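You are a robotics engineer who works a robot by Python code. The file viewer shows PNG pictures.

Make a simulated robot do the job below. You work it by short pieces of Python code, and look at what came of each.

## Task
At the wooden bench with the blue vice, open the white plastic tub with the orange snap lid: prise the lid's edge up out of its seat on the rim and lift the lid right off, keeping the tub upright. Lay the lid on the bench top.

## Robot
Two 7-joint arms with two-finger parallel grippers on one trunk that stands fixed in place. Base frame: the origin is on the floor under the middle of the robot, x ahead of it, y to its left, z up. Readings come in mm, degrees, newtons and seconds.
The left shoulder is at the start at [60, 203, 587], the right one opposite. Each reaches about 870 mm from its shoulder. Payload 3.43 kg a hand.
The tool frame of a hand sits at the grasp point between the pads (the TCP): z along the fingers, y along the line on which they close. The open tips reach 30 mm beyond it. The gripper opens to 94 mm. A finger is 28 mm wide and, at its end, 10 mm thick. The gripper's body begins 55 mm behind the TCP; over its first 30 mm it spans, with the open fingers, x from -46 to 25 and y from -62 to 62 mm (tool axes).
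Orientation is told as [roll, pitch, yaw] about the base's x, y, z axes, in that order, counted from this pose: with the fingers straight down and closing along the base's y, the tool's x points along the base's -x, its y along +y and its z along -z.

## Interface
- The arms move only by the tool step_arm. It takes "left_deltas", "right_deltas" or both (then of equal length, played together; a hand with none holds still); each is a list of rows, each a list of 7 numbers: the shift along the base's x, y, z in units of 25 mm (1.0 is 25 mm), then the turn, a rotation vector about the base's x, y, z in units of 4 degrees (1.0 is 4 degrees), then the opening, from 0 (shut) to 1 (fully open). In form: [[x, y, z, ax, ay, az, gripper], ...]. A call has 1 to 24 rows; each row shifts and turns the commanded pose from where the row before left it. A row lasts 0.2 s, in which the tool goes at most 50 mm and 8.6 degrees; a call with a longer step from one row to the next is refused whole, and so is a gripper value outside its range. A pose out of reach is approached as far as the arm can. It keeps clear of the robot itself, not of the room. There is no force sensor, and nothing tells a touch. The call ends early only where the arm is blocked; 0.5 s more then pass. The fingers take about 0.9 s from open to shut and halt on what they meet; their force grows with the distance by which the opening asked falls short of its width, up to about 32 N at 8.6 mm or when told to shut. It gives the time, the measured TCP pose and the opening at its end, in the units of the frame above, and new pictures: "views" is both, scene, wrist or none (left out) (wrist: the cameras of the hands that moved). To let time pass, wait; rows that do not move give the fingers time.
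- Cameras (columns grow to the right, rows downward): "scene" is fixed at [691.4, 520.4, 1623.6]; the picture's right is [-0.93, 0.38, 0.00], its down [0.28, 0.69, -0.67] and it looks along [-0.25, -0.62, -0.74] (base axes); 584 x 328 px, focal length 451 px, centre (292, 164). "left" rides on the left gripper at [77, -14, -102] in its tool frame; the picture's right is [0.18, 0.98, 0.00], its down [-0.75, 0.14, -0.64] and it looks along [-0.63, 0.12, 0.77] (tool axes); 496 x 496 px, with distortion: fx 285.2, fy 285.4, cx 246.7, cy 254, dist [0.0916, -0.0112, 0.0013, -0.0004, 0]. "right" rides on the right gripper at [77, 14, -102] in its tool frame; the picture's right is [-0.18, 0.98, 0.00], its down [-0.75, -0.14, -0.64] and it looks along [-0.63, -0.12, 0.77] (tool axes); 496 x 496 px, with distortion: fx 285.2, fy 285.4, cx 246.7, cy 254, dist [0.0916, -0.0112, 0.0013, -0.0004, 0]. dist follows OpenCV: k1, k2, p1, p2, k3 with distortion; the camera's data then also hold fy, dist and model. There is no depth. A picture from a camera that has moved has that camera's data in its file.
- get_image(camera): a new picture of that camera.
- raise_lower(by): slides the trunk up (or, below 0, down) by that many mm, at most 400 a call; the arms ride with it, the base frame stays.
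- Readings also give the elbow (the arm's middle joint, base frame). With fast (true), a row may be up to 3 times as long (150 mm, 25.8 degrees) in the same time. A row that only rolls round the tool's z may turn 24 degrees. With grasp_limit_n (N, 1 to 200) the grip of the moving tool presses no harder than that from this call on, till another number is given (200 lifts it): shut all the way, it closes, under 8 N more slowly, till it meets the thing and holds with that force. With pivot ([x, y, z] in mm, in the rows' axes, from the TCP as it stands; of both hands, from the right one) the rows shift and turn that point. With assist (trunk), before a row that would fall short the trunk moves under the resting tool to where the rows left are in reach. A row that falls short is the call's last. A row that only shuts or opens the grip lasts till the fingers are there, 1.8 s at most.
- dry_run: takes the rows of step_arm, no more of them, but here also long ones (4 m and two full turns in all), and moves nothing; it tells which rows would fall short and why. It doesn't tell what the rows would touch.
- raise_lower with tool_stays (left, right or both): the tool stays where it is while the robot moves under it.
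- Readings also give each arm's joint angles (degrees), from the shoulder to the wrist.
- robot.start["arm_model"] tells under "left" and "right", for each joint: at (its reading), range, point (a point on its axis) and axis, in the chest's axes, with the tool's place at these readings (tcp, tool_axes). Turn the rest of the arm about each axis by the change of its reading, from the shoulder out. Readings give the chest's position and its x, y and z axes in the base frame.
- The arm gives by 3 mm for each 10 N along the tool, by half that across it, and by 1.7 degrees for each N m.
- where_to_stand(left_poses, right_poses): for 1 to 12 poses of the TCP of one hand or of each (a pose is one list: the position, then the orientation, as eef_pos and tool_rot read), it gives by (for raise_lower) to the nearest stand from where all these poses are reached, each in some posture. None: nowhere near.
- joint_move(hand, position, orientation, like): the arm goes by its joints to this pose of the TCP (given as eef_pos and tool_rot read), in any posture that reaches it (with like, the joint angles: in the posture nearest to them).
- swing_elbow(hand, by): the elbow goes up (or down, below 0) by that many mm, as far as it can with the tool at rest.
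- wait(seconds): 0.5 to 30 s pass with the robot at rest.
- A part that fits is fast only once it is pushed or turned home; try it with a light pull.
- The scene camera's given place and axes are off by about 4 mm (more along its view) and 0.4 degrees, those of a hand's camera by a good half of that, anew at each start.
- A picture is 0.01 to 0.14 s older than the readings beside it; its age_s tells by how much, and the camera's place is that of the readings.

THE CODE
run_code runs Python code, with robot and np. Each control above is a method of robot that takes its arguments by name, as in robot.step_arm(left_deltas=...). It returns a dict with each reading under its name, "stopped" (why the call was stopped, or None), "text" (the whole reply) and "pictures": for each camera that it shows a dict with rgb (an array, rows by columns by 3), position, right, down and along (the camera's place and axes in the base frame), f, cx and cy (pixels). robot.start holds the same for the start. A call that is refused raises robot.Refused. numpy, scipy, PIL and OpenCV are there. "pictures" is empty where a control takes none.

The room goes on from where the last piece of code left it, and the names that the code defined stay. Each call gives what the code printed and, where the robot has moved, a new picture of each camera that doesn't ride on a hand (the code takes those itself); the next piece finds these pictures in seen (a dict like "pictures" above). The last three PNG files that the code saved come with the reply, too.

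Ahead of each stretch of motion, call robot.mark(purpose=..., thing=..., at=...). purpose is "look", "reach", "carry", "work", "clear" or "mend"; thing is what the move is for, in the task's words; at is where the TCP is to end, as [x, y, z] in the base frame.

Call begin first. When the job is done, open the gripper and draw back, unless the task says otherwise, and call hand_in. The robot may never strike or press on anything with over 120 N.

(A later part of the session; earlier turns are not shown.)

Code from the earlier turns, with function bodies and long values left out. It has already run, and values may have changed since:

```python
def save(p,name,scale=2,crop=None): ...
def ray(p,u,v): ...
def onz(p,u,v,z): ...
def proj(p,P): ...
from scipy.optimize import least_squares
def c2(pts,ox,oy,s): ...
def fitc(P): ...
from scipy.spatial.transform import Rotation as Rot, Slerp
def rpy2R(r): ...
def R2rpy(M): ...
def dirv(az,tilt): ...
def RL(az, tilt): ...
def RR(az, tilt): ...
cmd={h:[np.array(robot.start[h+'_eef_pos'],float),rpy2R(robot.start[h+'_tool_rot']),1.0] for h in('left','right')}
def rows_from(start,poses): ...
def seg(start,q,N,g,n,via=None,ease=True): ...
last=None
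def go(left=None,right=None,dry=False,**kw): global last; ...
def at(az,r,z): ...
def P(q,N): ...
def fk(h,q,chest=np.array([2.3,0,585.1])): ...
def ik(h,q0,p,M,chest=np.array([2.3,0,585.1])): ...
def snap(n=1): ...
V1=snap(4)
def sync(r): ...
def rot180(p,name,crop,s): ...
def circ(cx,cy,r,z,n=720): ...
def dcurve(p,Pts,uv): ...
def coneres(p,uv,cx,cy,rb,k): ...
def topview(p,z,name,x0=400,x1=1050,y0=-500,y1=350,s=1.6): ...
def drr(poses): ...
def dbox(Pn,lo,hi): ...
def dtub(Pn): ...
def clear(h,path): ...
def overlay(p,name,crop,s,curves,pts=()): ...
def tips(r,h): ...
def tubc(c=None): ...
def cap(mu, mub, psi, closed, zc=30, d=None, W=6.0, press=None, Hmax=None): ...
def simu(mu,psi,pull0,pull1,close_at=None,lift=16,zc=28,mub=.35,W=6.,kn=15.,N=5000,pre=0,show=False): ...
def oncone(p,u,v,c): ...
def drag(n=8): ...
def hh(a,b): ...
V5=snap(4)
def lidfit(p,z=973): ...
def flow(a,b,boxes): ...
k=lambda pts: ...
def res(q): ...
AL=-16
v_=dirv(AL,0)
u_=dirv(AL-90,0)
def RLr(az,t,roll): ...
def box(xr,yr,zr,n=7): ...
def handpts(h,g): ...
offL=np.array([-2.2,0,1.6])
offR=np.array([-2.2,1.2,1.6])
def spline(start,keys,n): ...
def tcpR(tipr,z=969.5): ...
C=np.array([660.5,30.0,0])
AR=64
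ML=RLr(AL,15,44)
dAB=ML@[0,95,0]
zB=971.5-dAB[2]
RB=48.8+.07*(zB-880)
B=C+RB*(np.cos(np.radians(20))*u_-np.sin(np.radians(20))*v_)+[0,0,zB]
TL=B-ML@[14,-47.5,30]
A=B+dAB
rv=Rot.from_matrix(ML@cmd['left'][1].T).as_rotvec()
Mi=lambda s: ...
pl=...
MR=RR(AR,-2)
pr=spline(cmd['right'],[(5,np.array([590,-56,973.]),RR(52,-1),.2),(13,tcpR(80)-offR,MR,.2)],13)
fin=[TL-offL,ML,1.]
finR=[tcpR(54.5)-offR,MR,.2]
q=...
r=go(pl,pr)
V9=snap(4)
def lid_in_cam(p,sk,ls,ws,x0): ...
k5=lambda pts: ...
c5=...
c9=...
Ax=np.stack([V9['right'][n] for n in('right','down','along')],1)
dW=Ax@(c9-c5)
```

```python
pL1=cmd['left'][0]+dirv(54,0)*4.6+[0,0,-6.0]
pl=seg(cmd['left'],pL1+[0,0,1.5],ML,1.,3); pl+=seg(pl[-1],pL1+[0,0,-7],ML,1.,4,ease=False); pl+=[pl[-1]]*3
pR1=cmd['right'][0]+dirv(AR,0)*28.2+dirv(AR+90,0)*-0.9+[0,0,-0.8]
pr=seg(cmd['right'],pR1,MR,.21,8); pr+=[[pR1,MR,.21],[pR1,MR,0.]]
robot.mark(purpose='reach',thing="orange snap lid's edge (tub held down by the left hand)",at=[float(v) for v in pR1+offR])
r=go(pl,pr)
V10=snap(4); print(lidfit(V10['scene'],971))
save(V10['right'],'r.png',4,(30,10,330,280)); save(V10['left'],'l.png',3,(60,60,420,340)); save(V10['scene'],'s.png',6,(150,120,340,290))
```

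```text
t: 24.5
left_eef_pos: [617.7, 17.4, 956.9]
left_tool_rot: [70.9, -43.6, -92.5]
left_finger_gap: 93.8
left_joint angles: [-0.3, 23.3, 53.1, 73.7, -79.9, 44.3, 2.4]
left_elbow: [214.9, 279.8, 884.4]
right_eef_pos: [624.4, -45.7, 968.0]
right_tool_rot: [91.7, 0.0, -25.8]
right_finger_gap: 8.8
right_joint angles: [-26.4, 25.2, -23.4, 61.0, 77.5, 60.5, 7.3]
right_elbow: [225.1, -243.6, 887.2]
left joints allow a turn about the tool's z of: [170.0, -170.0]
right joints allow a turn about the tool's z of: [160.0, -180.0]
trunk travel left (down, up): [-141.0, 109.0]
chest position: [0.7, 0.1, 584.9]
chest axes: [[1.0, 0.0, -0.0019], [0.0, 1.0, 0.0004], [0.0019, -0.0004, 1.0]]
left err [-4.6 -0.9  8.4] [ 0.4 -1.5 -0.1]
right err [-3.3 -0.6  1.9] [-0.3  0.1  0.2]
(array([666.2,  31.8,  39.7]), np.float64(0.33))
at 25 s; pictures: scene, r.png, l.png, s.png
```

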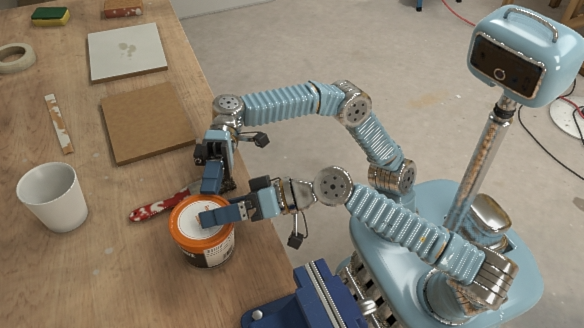

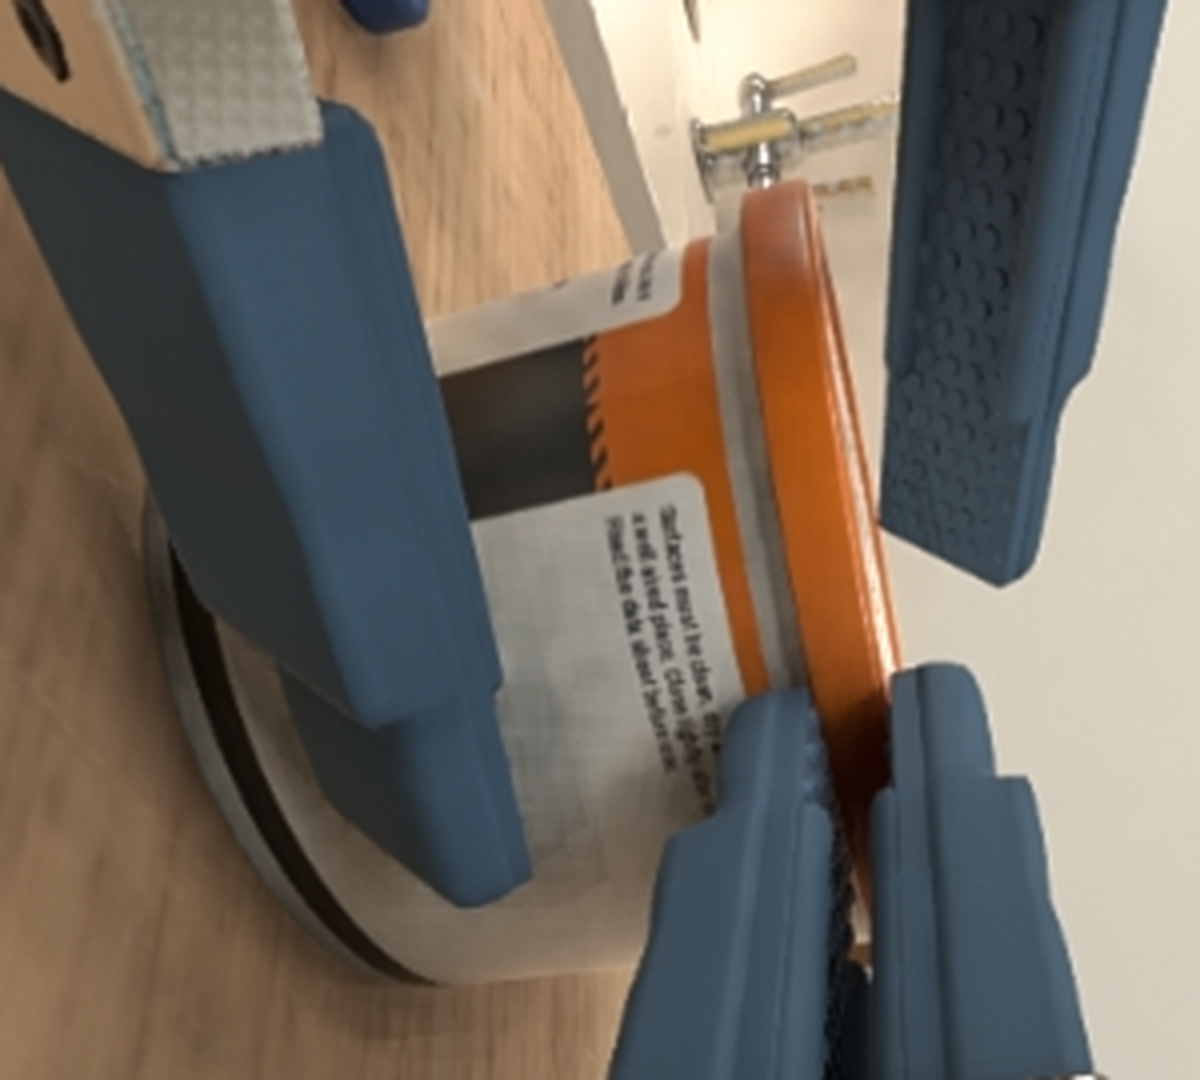

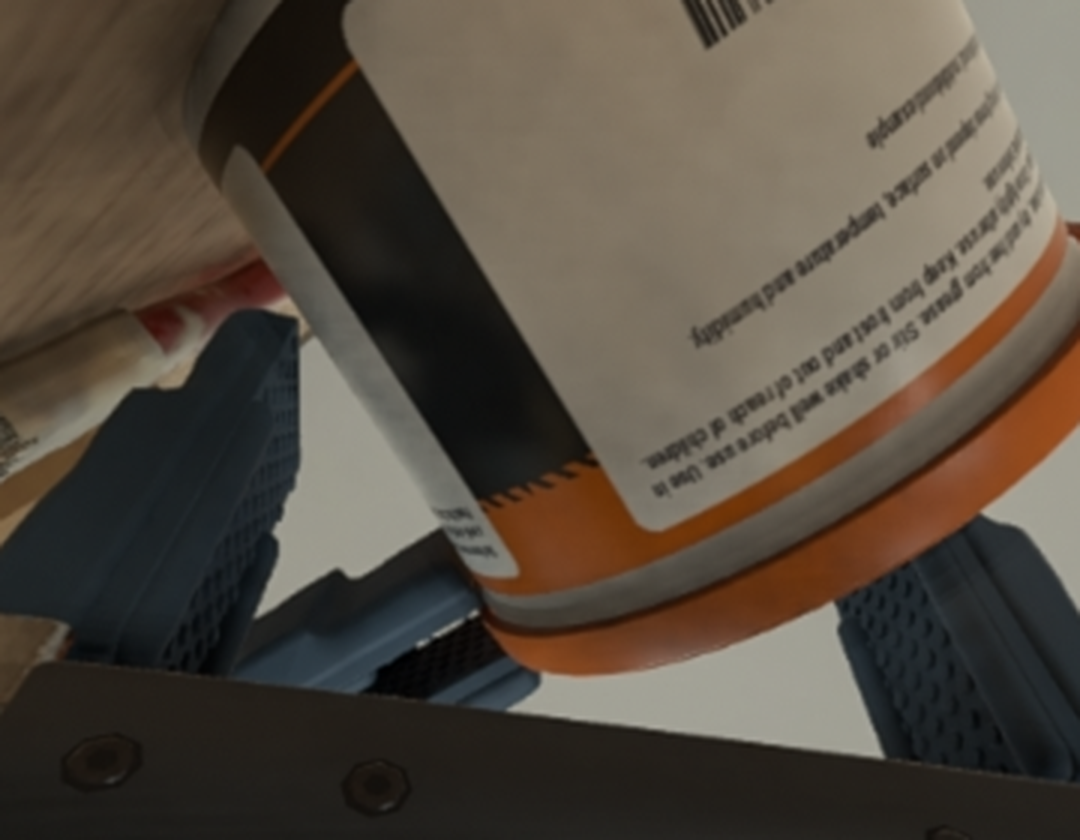

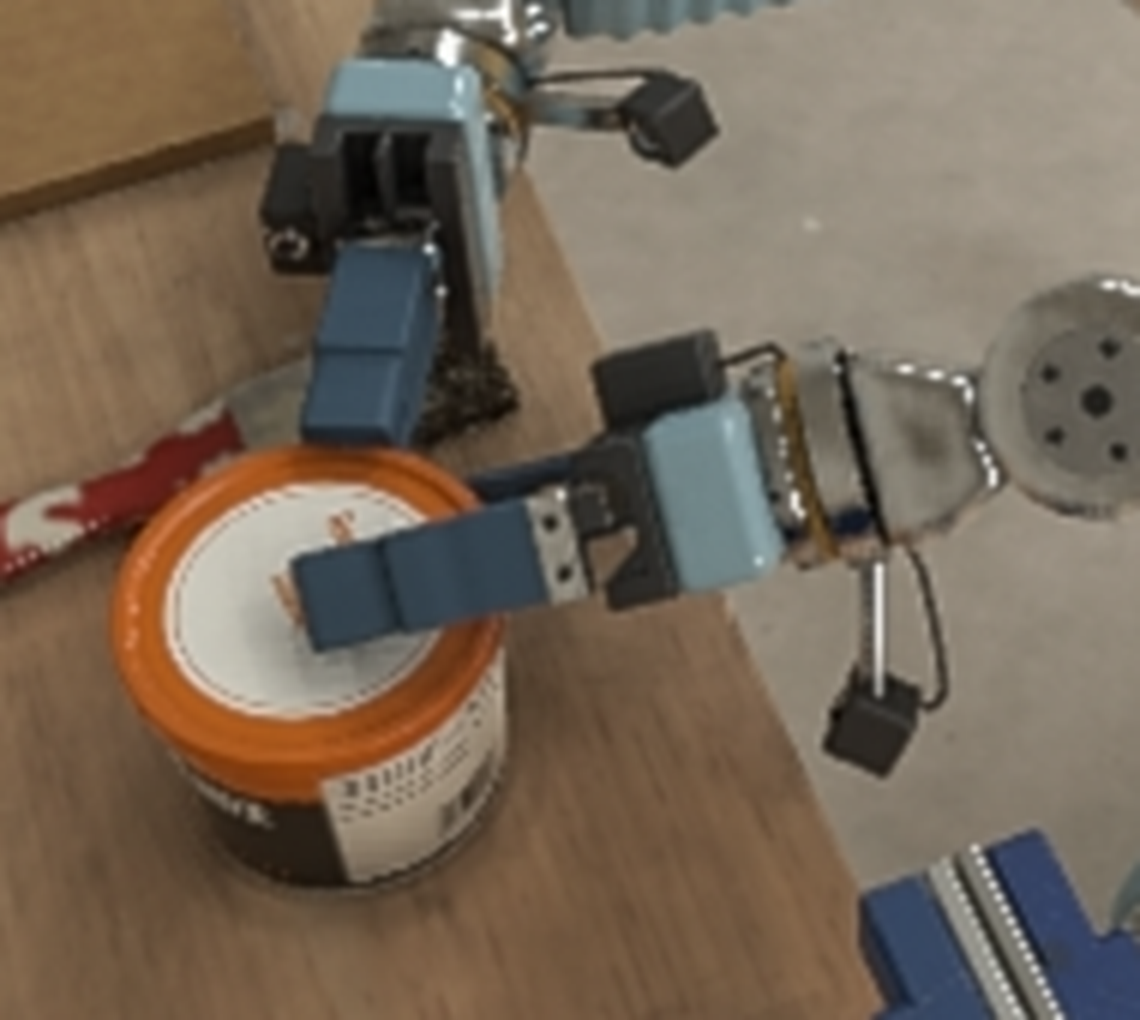

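```python
q=pR1+[0,0,10]-dirv(AR,0)*2.5
robot.mark(purpose='work',thing="orange snap lid (prise its edge up)",at=[float(v) for v in q+offR])
r=go(right=seg(cmd['right'],q,MR,0.,6,ease=False))
V11=snap(4); print(lidfit(V11['scene'],971))
save(V11['right'],'r.png',4,(30,10,330,280)); save(V11['left'],'l.png',3,(60,60,420,340)); save(V11['scene'],'s.png',6,(150,120,340,290))
```

```text
t: 26.1
left_eef_pos: [616.6, 17.3, 958.2]
left_tool_rot: [70.6, -44.4, -92.7]
left_finger_gap: 93.9
left_joint angles: [-0.2, 23.1, 53.5, 73.6, -79.1, 44.2, 2.5]
left_elbow: [215.2, 281.7, 883.8]
right_eef_pos: [624.5, -45.2, 973.2]
right_tool_rot: [90.6, -0.6, -25.6]
right_finger_gap: 8.9
right_joint angles: [-26.6, 25.8, -23.9, 58.2, 75.5, 61.6, 9.8]
right_elbow: [225.3, -241.4, 886.5]
right joints allow a turn about the tool's z of: [160.0, -180.0]
trunk travel left (down, up): [-141.0, 109.0]
chest position: [1.1, 0.3, 584.9]
chest axes: [[1.0, 0.0, -0.0025], [0.0, 1.0, 0.0], [0.0025, 0.0, 1.0]]
left err [-5.7 -1.   9.7] [-0.4 -1.2 -0.5]
right err [-2.1  2.1 -2.9] [-1.5  0.1  0.4]
(array([665. ,  30.2,  40.8]), np.float64(0.3))
at 26 s; pictures: scene, r.png, l.png, s.png
```

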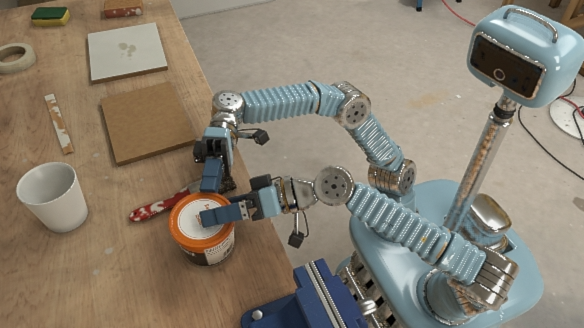

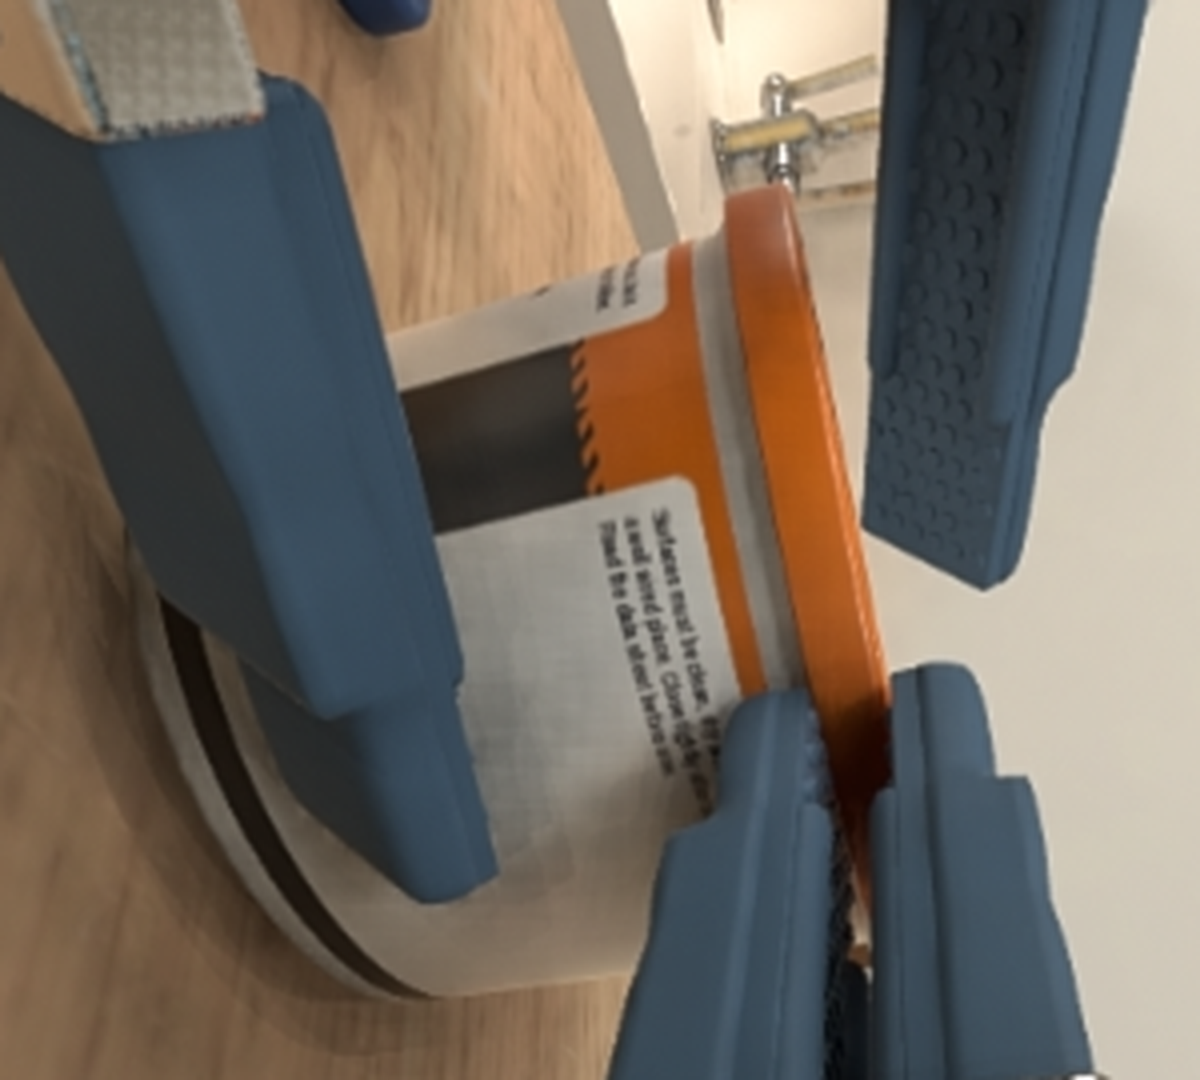

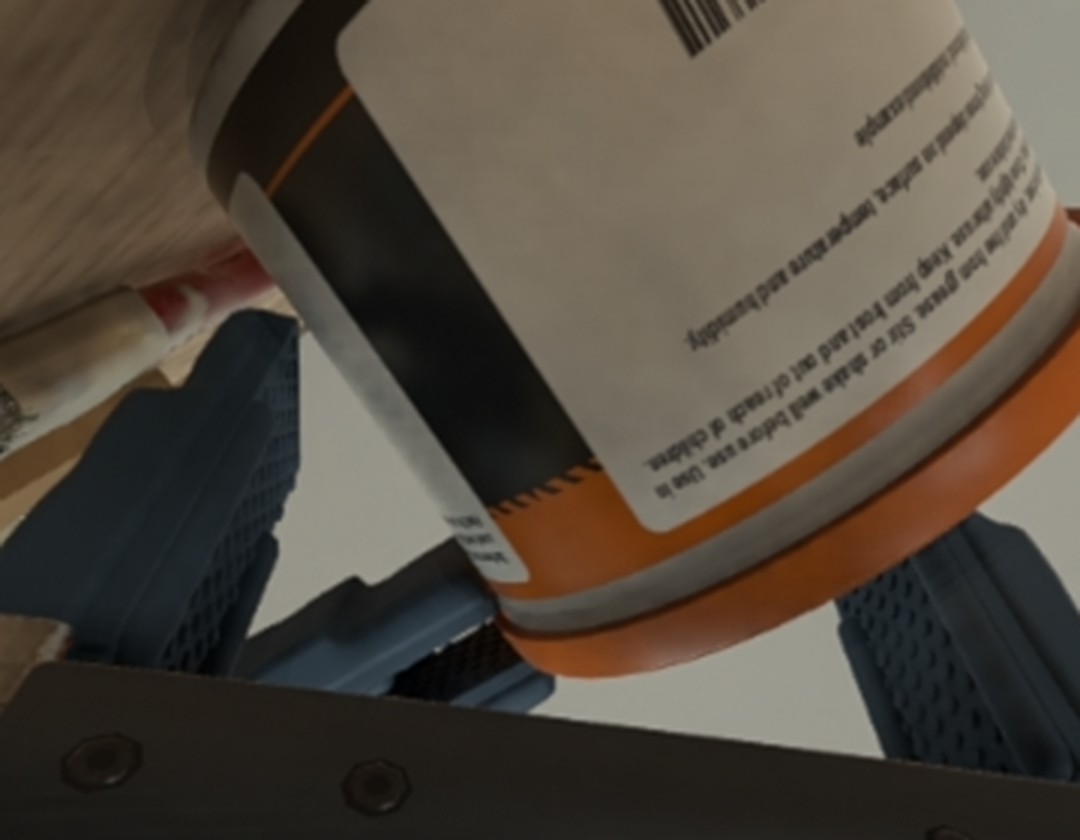

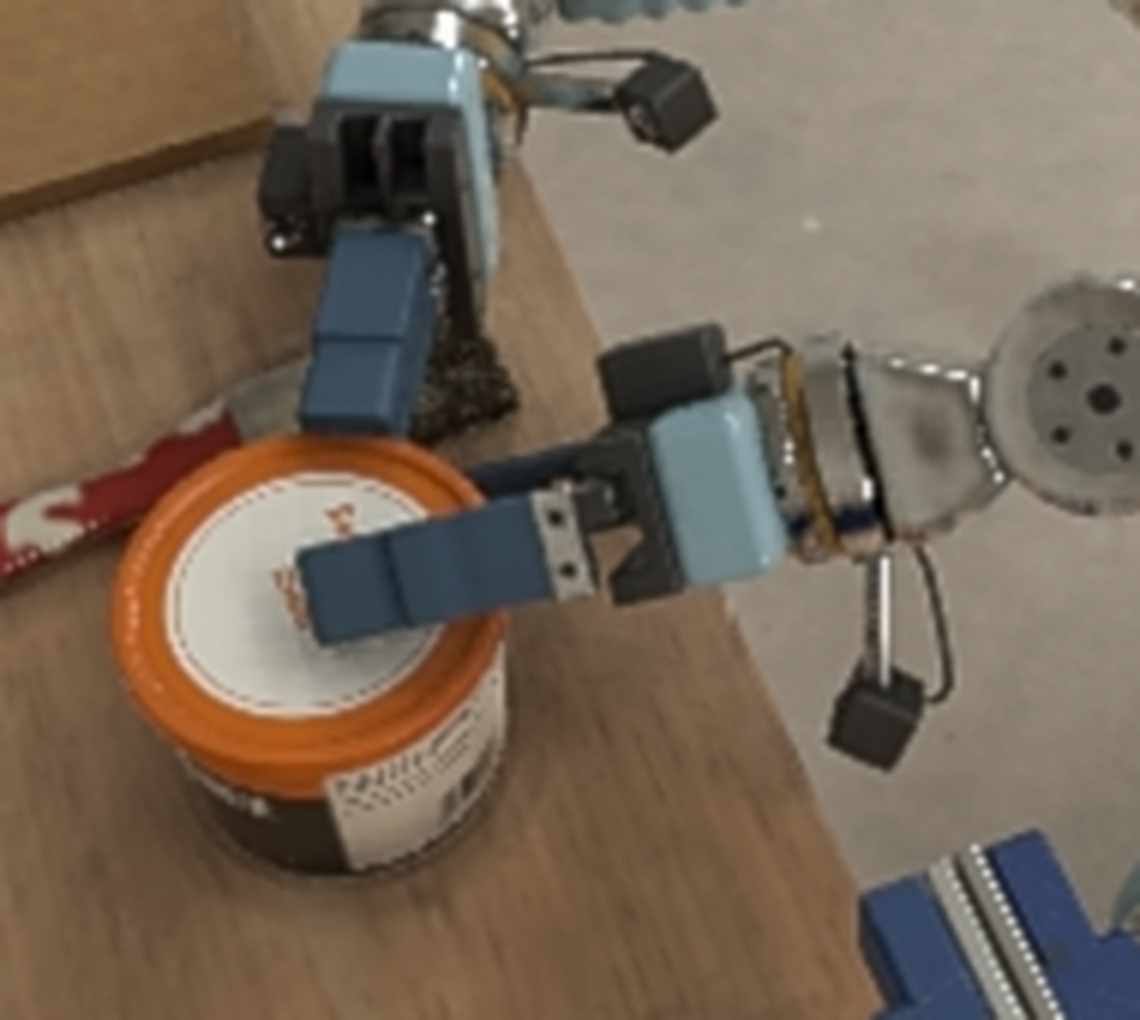

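```python
dR=dirv(AR,0); om=np.cross(dR,[0,0,1.])
def rollL(pose,deg,shift):
    p,M,g=pose; Ap=p+M@[14,47.5,30]; Q=Rot.from_rotvec(om*np.radians(deg)).as_matrix(); return [Ap+Q@(p-Ap)+shift,Q@M,g]
pl=[rollL(cmd['left'],3*s,np.array([0,0,-1.])*s) for s in np.linspace(0,1,7)[1:]]
q=cmd['right'][0]+[0,0,4]-dR*3.5
MR2=RR(AR,-3)
robot.mark(purpose='work',thing="orange snap lid (prise its edge up)",at=[float(v) for v in q+offR])
r=go(pl,seg(cmd['right'],q,MR2,0.,6,ease=False))
V12=snap(4); print(lidfit(V12['scene'],971))
save(V12['right'],'r.png',4,(30,10,330,280)); save(V12['left'],'l.png',3,(60,60,420,340)); save(V12['scene'],'s.png',6,(150,120,340,290))
```

```text
t: 27.7
left_eef_pos: [616.2, 14.5, 956.9]
left_tool_rot: [71.9, -42.3, -94.1]
left_finger_gap: 93.9
left_joint angles: [-0.1, 22.7, 53.2, 74.7, -79.9, 43.5, 1.4]
left_elbow: [211.8, 280.9, 887.6]
right_eef_pos: [624.2, -47.1, 973.9]
right_tool_rot: [90.9, -0.9, -25.8]
right_finger_gap: 8.7
right_joint angles: [-26.4, 25.5, -23.6, 58.7, 75.8, 61.2, 9.0]
right_elbow: [225.8, -239.7, 885.1]
left joints allow a turn about the tool's z of: [170.0, -170.0]
right joints allow a turn about the tool's z of: [160.0, -180.0]
trunk travel left (down, up): [-141.0, 109.0]
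chest position: [1.2, 0.2, 584.9]
chest axes: [[1.0, 0.0, -0.0028], [0.0, 1.0, 0.0001], [0.0028, -0.0001, 1.0]]
left err [-6.4 -4.5 11.9] [-1.1 -0.9 -1.1]
right err [-0.8  3.4 -6.2] [-2.3  0.1  0.2]
(array([665.2,  28.5,  41.1]), np.float64(0.51))
at 28 s; pictures: scene, r.png, l.png, s.png
```

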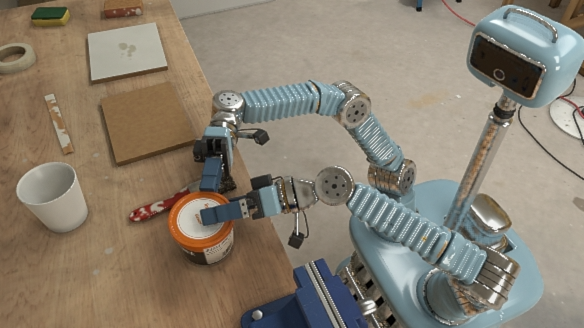

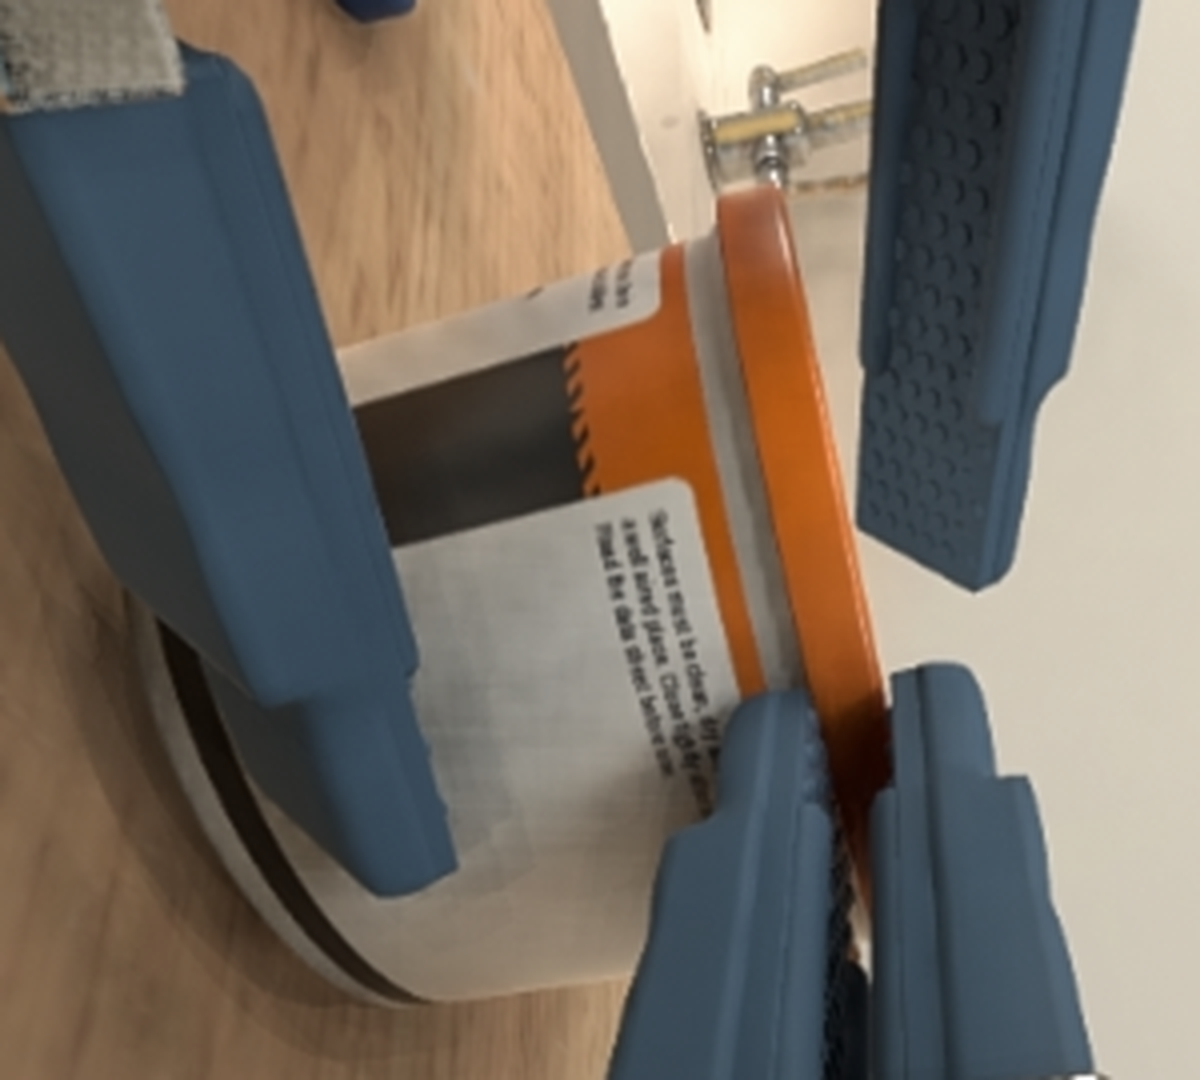

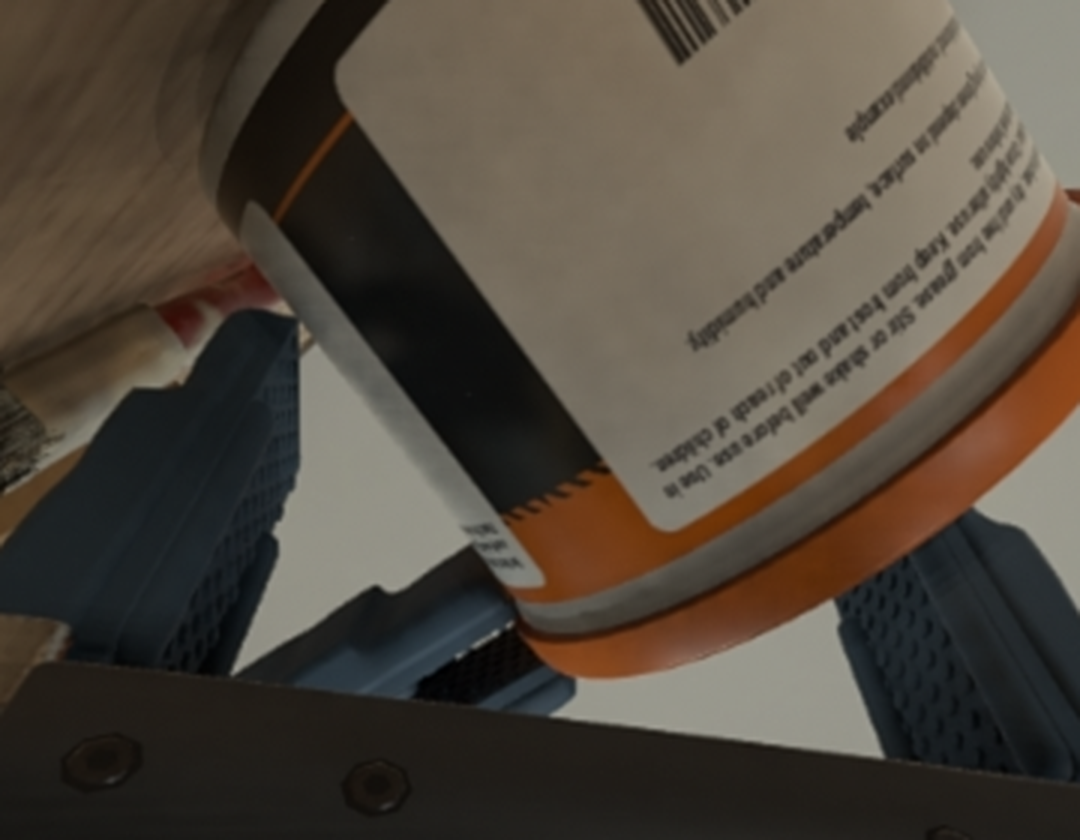

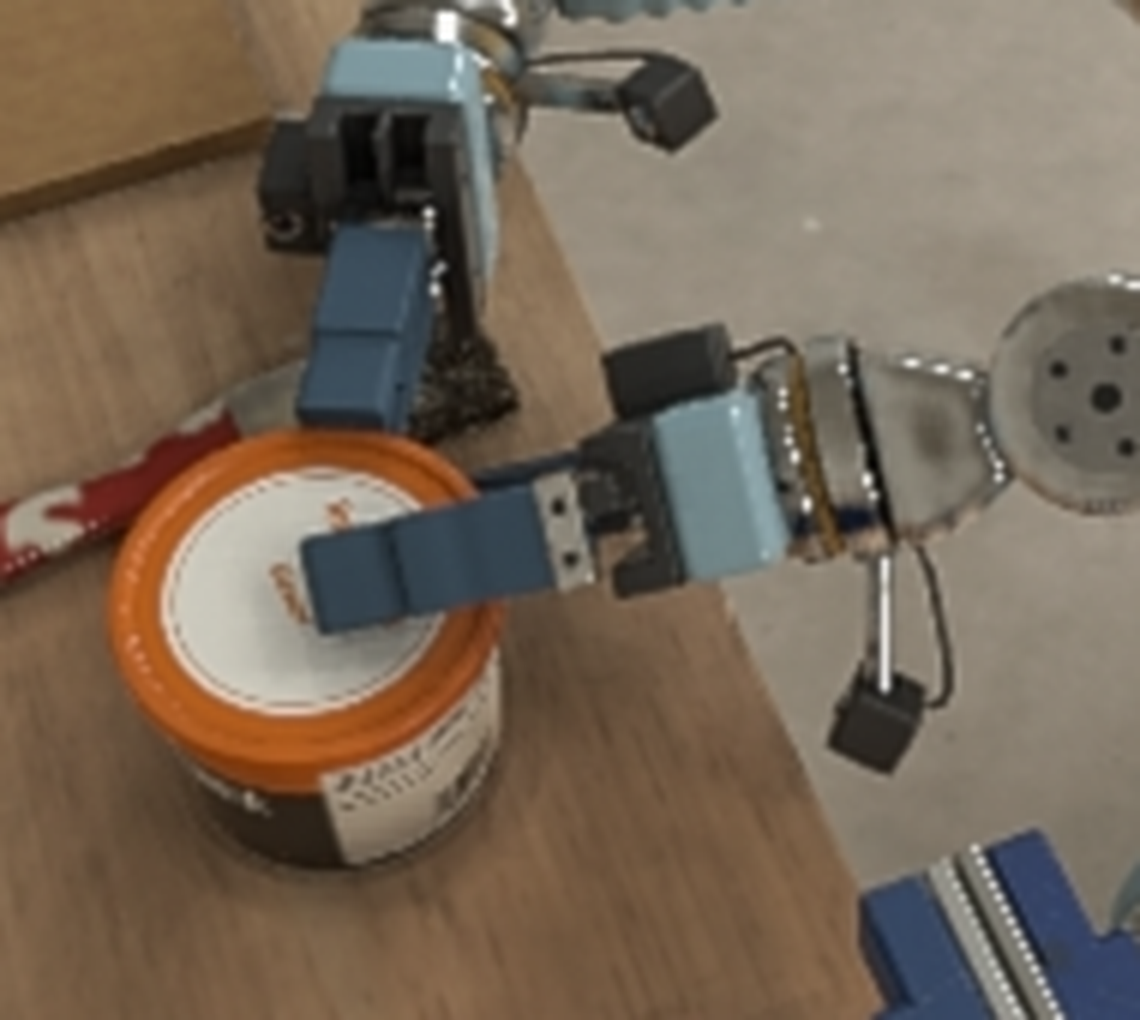

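```python
def rollB(pose,deg,shift):
    p,M,g=pose; Bp=p+M@[14,-47.5,30]; Q=Rot.from_rotvec(om*np.radians(deg)).as_matrix(); return [Bp+Q@(p-Bp)+shift,Q@M,g]
pl=[rollB(cmd['left'],2.5*s,np.array([0,0,1.])*s) for s in np.linspace(0,1,7)[1:]]
q=cmd['right'][0]+[0,0,2]-dR*5
robot.mark(purpose='work',thing="orange snap lid (prise its edge up)",at=[float(v) for v in q+offR])
r=go(pl,seg(cmd['right'],q,MR2,0.,6,ease=False))
V13=snap(4); print(lidfit(V13['scene'],971))
save(V13['right'],'r.png',4,(30,10,330,280)); save(V13['left'],'l.png',3,(60,60,420,340)); save(V13['scene'],'s.png',6,(150,120,340,290))
```

```text
t: 29.3
left_eef_pos: [614.5, 10.9, 956.7]
left_tool_rot: [73.7, -38.5, -95.3]
left_finger_gap: 93.9
left_joint angles: [-1.2, 22.6, 52.4, 75.3, -82.0, 43.9, 0.0]
left_elbow: [211.4, 275.3, 885.4]
right_eef_pos: [621.5, -52.0, 981.6]
right_tool_rot: [92.3, -0.5, -26.2]
right_finger_gap: 8.5
right_joint angles: [-26.3, 24.9, -23.4, 58.8, 76.7, 60.8, 9.2]
right_elbow: [224.8, -242.0, 885.4]
left joints allow a turn about the tool's z of: [170.0, -170.0]
right joints allow a turn about the tool's z of: [160.0, -180.0]
trunk travel left (down, up): [-141.0, 109.0]
chest position: [0.8, -0.1, 585.0]
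chest axes: [[1.0, -0.0001, -0.002], [0.0001, 1.0, 0.0006], [0.002, -0.0006, 1.0]]
left err [-7.2 -6.1 10. ] [ 0.4 -1.4 -1.2]
right err [-1.3  3.  -0.5] [-0.8 -0.1 -0.2]
(array([661.9,  20.7,  42.9]), np.float64(0.98))
at 29 s; pictures: scene, r.png, l.png, s.png
```

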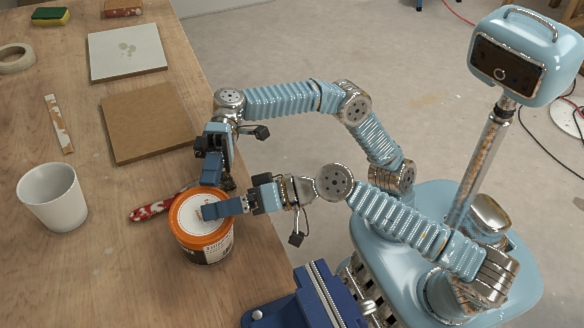

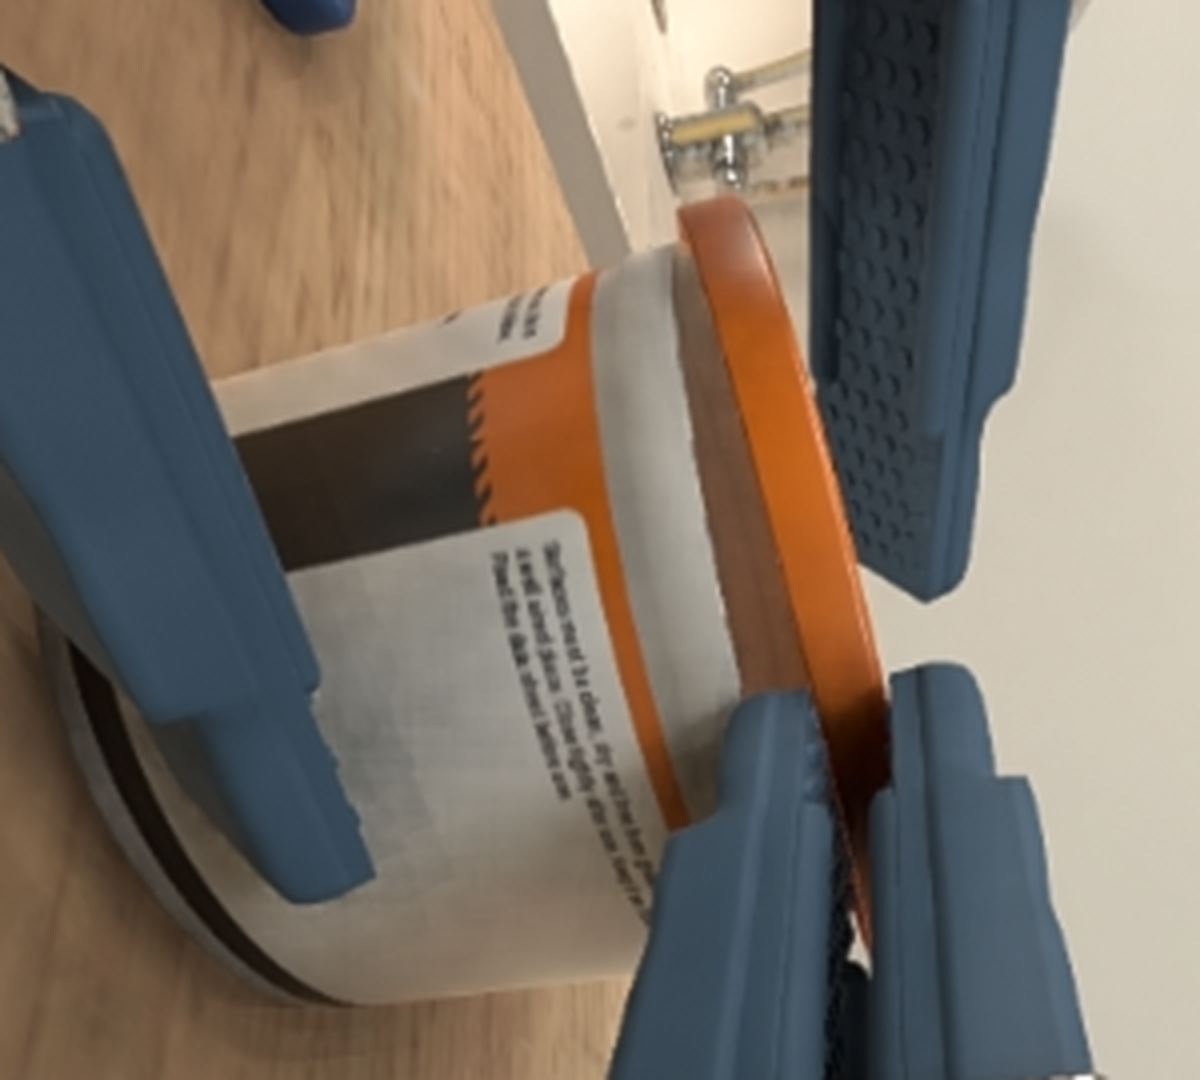

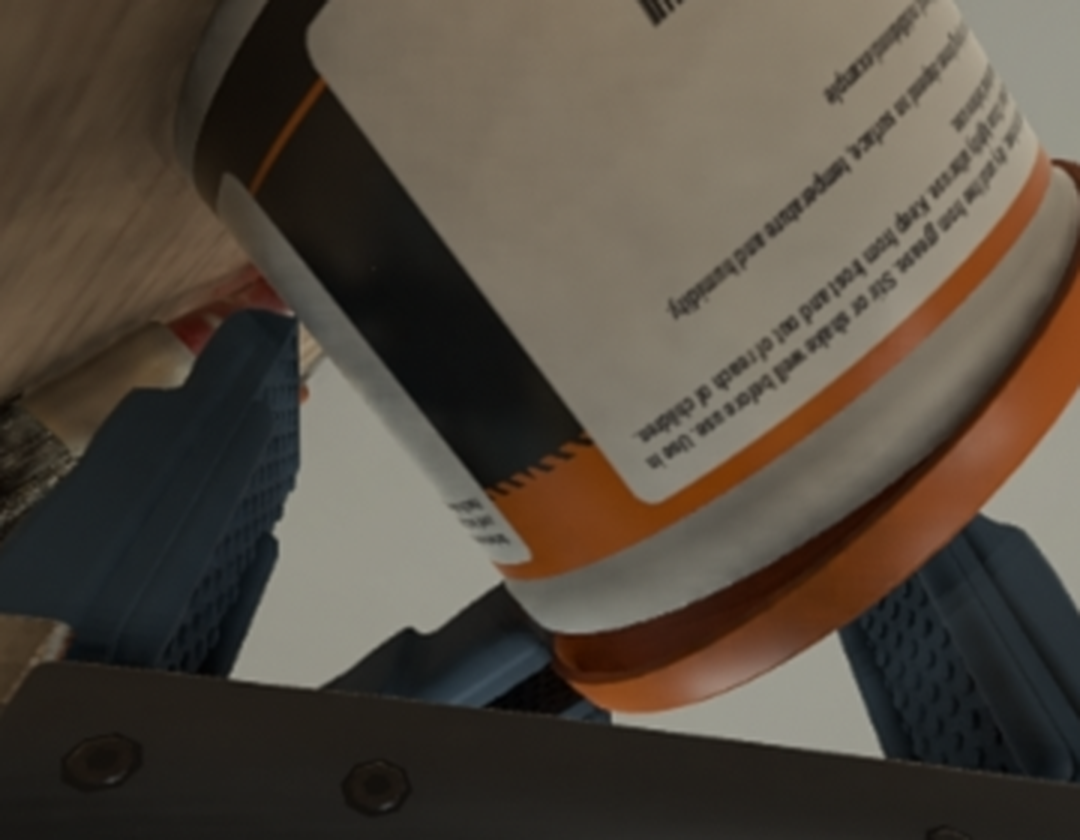

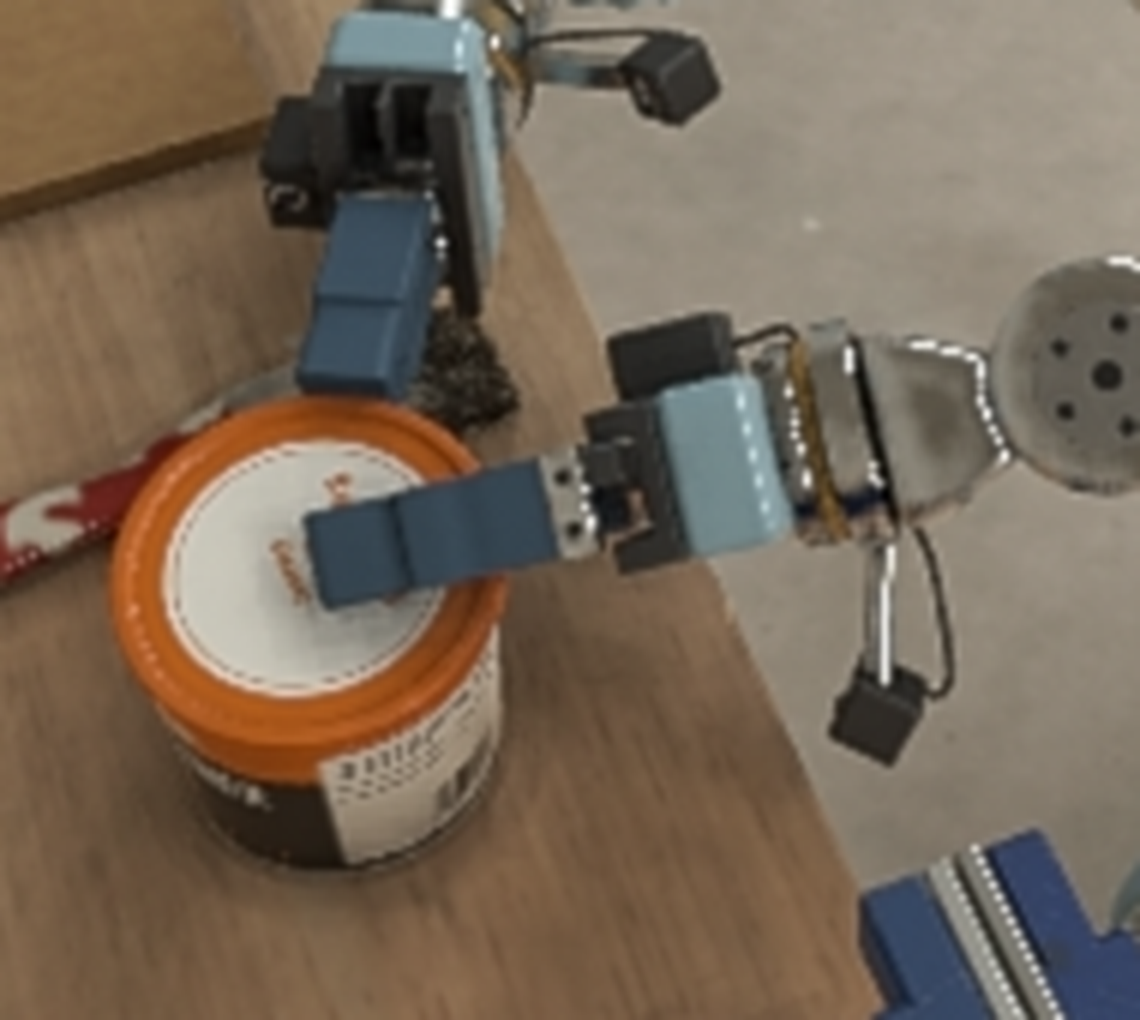

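```python
pm=np.array(r['left_eef_pos'])-np.array([-3,-.4,1.8]); Mm=rpy2R(r['left_tool_rot'])
pl=spline(cmd['left'],[(2,pm+[0,0,1]-dR*.5,Mm,1.),(4,pm+[0,0,9]-dR*3-v_*6,Mm,1.),(8,pm+[0,0,18]-dR*2-v_*75,Mm,1.),(13,pm+[0,0,24]+dR*14-v_*125,Mm,1.)],13)
p0=cmd['right'][0]
pr=spline(cmd['right'],[(2,p0+dR*1.5-[0,0,1],MR2,0.),(7,p0+dR*2.2-[0,0,1],MR2,0.),(10,p0+dR*2.2+[0,0,12],RR(AR,-2),0.),(13,p0+dR*1+[0,0,30],RR(AR,0),0.)],13)
C=np.array([661.,29,0]); clear('left',[[p+offL,M,g] for p,M,g in pl[1::2]]+[pl[-1]])
for a,b in zip(pl,pr): d=hh(a,b); print(min(d.values()),end='; ')
print(go(pl,pr,dry=True)['text'])
# housing corners from the hand picture
p=V1['left'];Mt=rpy2R([-3.6,-66.1,-9.2]);pt=np.array([449.1,46.0,890.9])
for u,v in((147,563),(925,657),(33,720),(0,800),(990,825)):
    d=Mt.T@ray(p,u/2,v/2);o_=Mt.T@(p['position']-pt);print((o_+d*(25-o_[0])/d[0]).round(1))
```

```text
left 0 [615.  11. 958.] finger b16 v90 t3 br39 m209 | body b27 v40 t34 br69 m236 | cam b10 v41 t81 br148 m325
left 1 [608.  10. 966.] finger b24 v91 t7 br42 m209 | body b35 v43 t42 br77 m239 | cam b19 v42 t86 br150 m327
left 2 [578.  18. 971.] finger b29 v85 t17 br52 m220 | body b46 v44 t73 br102 m259 | cam b43 v34 t117 br170 m345
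left 3 [542.  30. 975.] finger b33 v73 t30 br69 m240 | body b72 v41 t111 br136 m288 | cam b77 v22 t154 br201 m371
left 4 [522.  41. 977.] finger b39 v63 t51 br87 m257 | body b91 v36 t134 br158 m308 | cam b97 v15 t177 br222 m391
left 5 [506.  52. 980.] finger b43 v54 t70 br105 m274 | body b106 v31 t152 br177 m327 | cam b112 v8 t196 br241 m408
left 6 [503.  58. 979.] finger b43 v48 t74 br110 m280 | body b108 v29 t156 br182 m333 | cam b114 v4 t201 br247 m415
35; 30; 27; 25; 25; 33; 50; 66; 78; 90; 100; 109; 117; every row is in reach
[ 25.  -43.1 -59. ]
[ 25.   51.  -58.5]
[ 25.  -43.5 -77.2]
[ 25.  -42.1 -83.4]
[ 25.   44.5 -78.5]
at 29 s; pictures: scene
```

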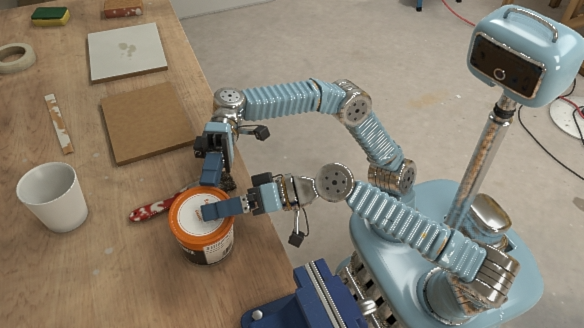

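```python
pl=spline(cmd['left'],[(2,pm+[0,0,1]-dR*.5,Mm,1.),(4,pm+[0,0,9]-dR*3-v_*6,Mm,1.),(8,pm+[-68,10,19],Mm,1.),(13,pm+[-105,10,28],Mm,1.)],13)
clear('left',[[p+offL,M,g] for p,M,g in pl[3::3]]); print([min(hh(a,b).values()) for a,b in zip(pl,pr)])
robot.mark(purpose='work',thing="orange snap lid (lift it right off; the holding hand lets go)",at=[float(v) for v in pr[-1][0]+offR])
r=go(pl,pr)
V14=snap(4)
save(V14['right'],'r.png',2); save(V14['left'],'l.png',2); save(V14['scene'],'s.png',6,(130,100,340,290))
```

```text
left 0 [608.  10. 966.] finger b24 v91 t7 br42 m209 | body b35 v43 t42 br77 m239 | cam b19 v42 t86 br150 m327
left 1 [562.  20. 973.] finger b32 v83 t20 br56 m225 | body b58 v46 t90 br116 m269 | cam b59 v32 t133 br181 m354
left 2 [528.  21. 980.] finger b40 v83 t42 br71 m237 | body b87 v53 t122 br145 m289 | cam b91 v32 t164 br203 m370
left 3 [510.  21. 985.] finger b47 v84 t59 br84 m245 | body b105 v58 t141 br162 m301 | cam b110 v37 t178 br216 m380
[35, 30, 27, 25, 25, 31, 45, 57, 66, 71, 76, 81, 84]
t: 32.4
left_eef_pos: [510.2, 21.4, 985.1]
left_tool_rot: [73.8, -38.3, -95.2]
left_finger_gap: 92.7
left_joint angles: [2.9, 5.7, 54.7, 87.1, -70.3, 44.2, 1.6]
left_elbow: [116.7, 292.7, 913.3]
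right_eef_pos: [621.0, -53.0, 1013.2]
right_tool_rot: [90.0, -0.3, -26.0]
right_finger_gap: 8.4
right_joint angles: [-25.8, 28.7, -24.9, 45.5, 71.9, 64.9, 20.8]
right_elbow: [240.5, -235.1, 874.5]
left joints allow a turn about the tool's z of: [170.0, -170.0]
right joints allow a turn about the tool's z of: [150.0, -190.0]
trunk travel left (down, up): [-141.0, 109.0]
chest position: [0.9, 0.3, 584.9]
chest axes: [[1.0, 0.0, -0.0022], [0.0, 1.0, 0.0001], [0.0022, -0.0001, 1.0]]
left err [-2.3  0.1  2.2] [ 0.2 -0.1  0.2]
right err [-2.3  1.1  1.1] [-0.1 -0.3 -0. ]
at 32 s; pictures: scene, r.png, l.png, s.png
```

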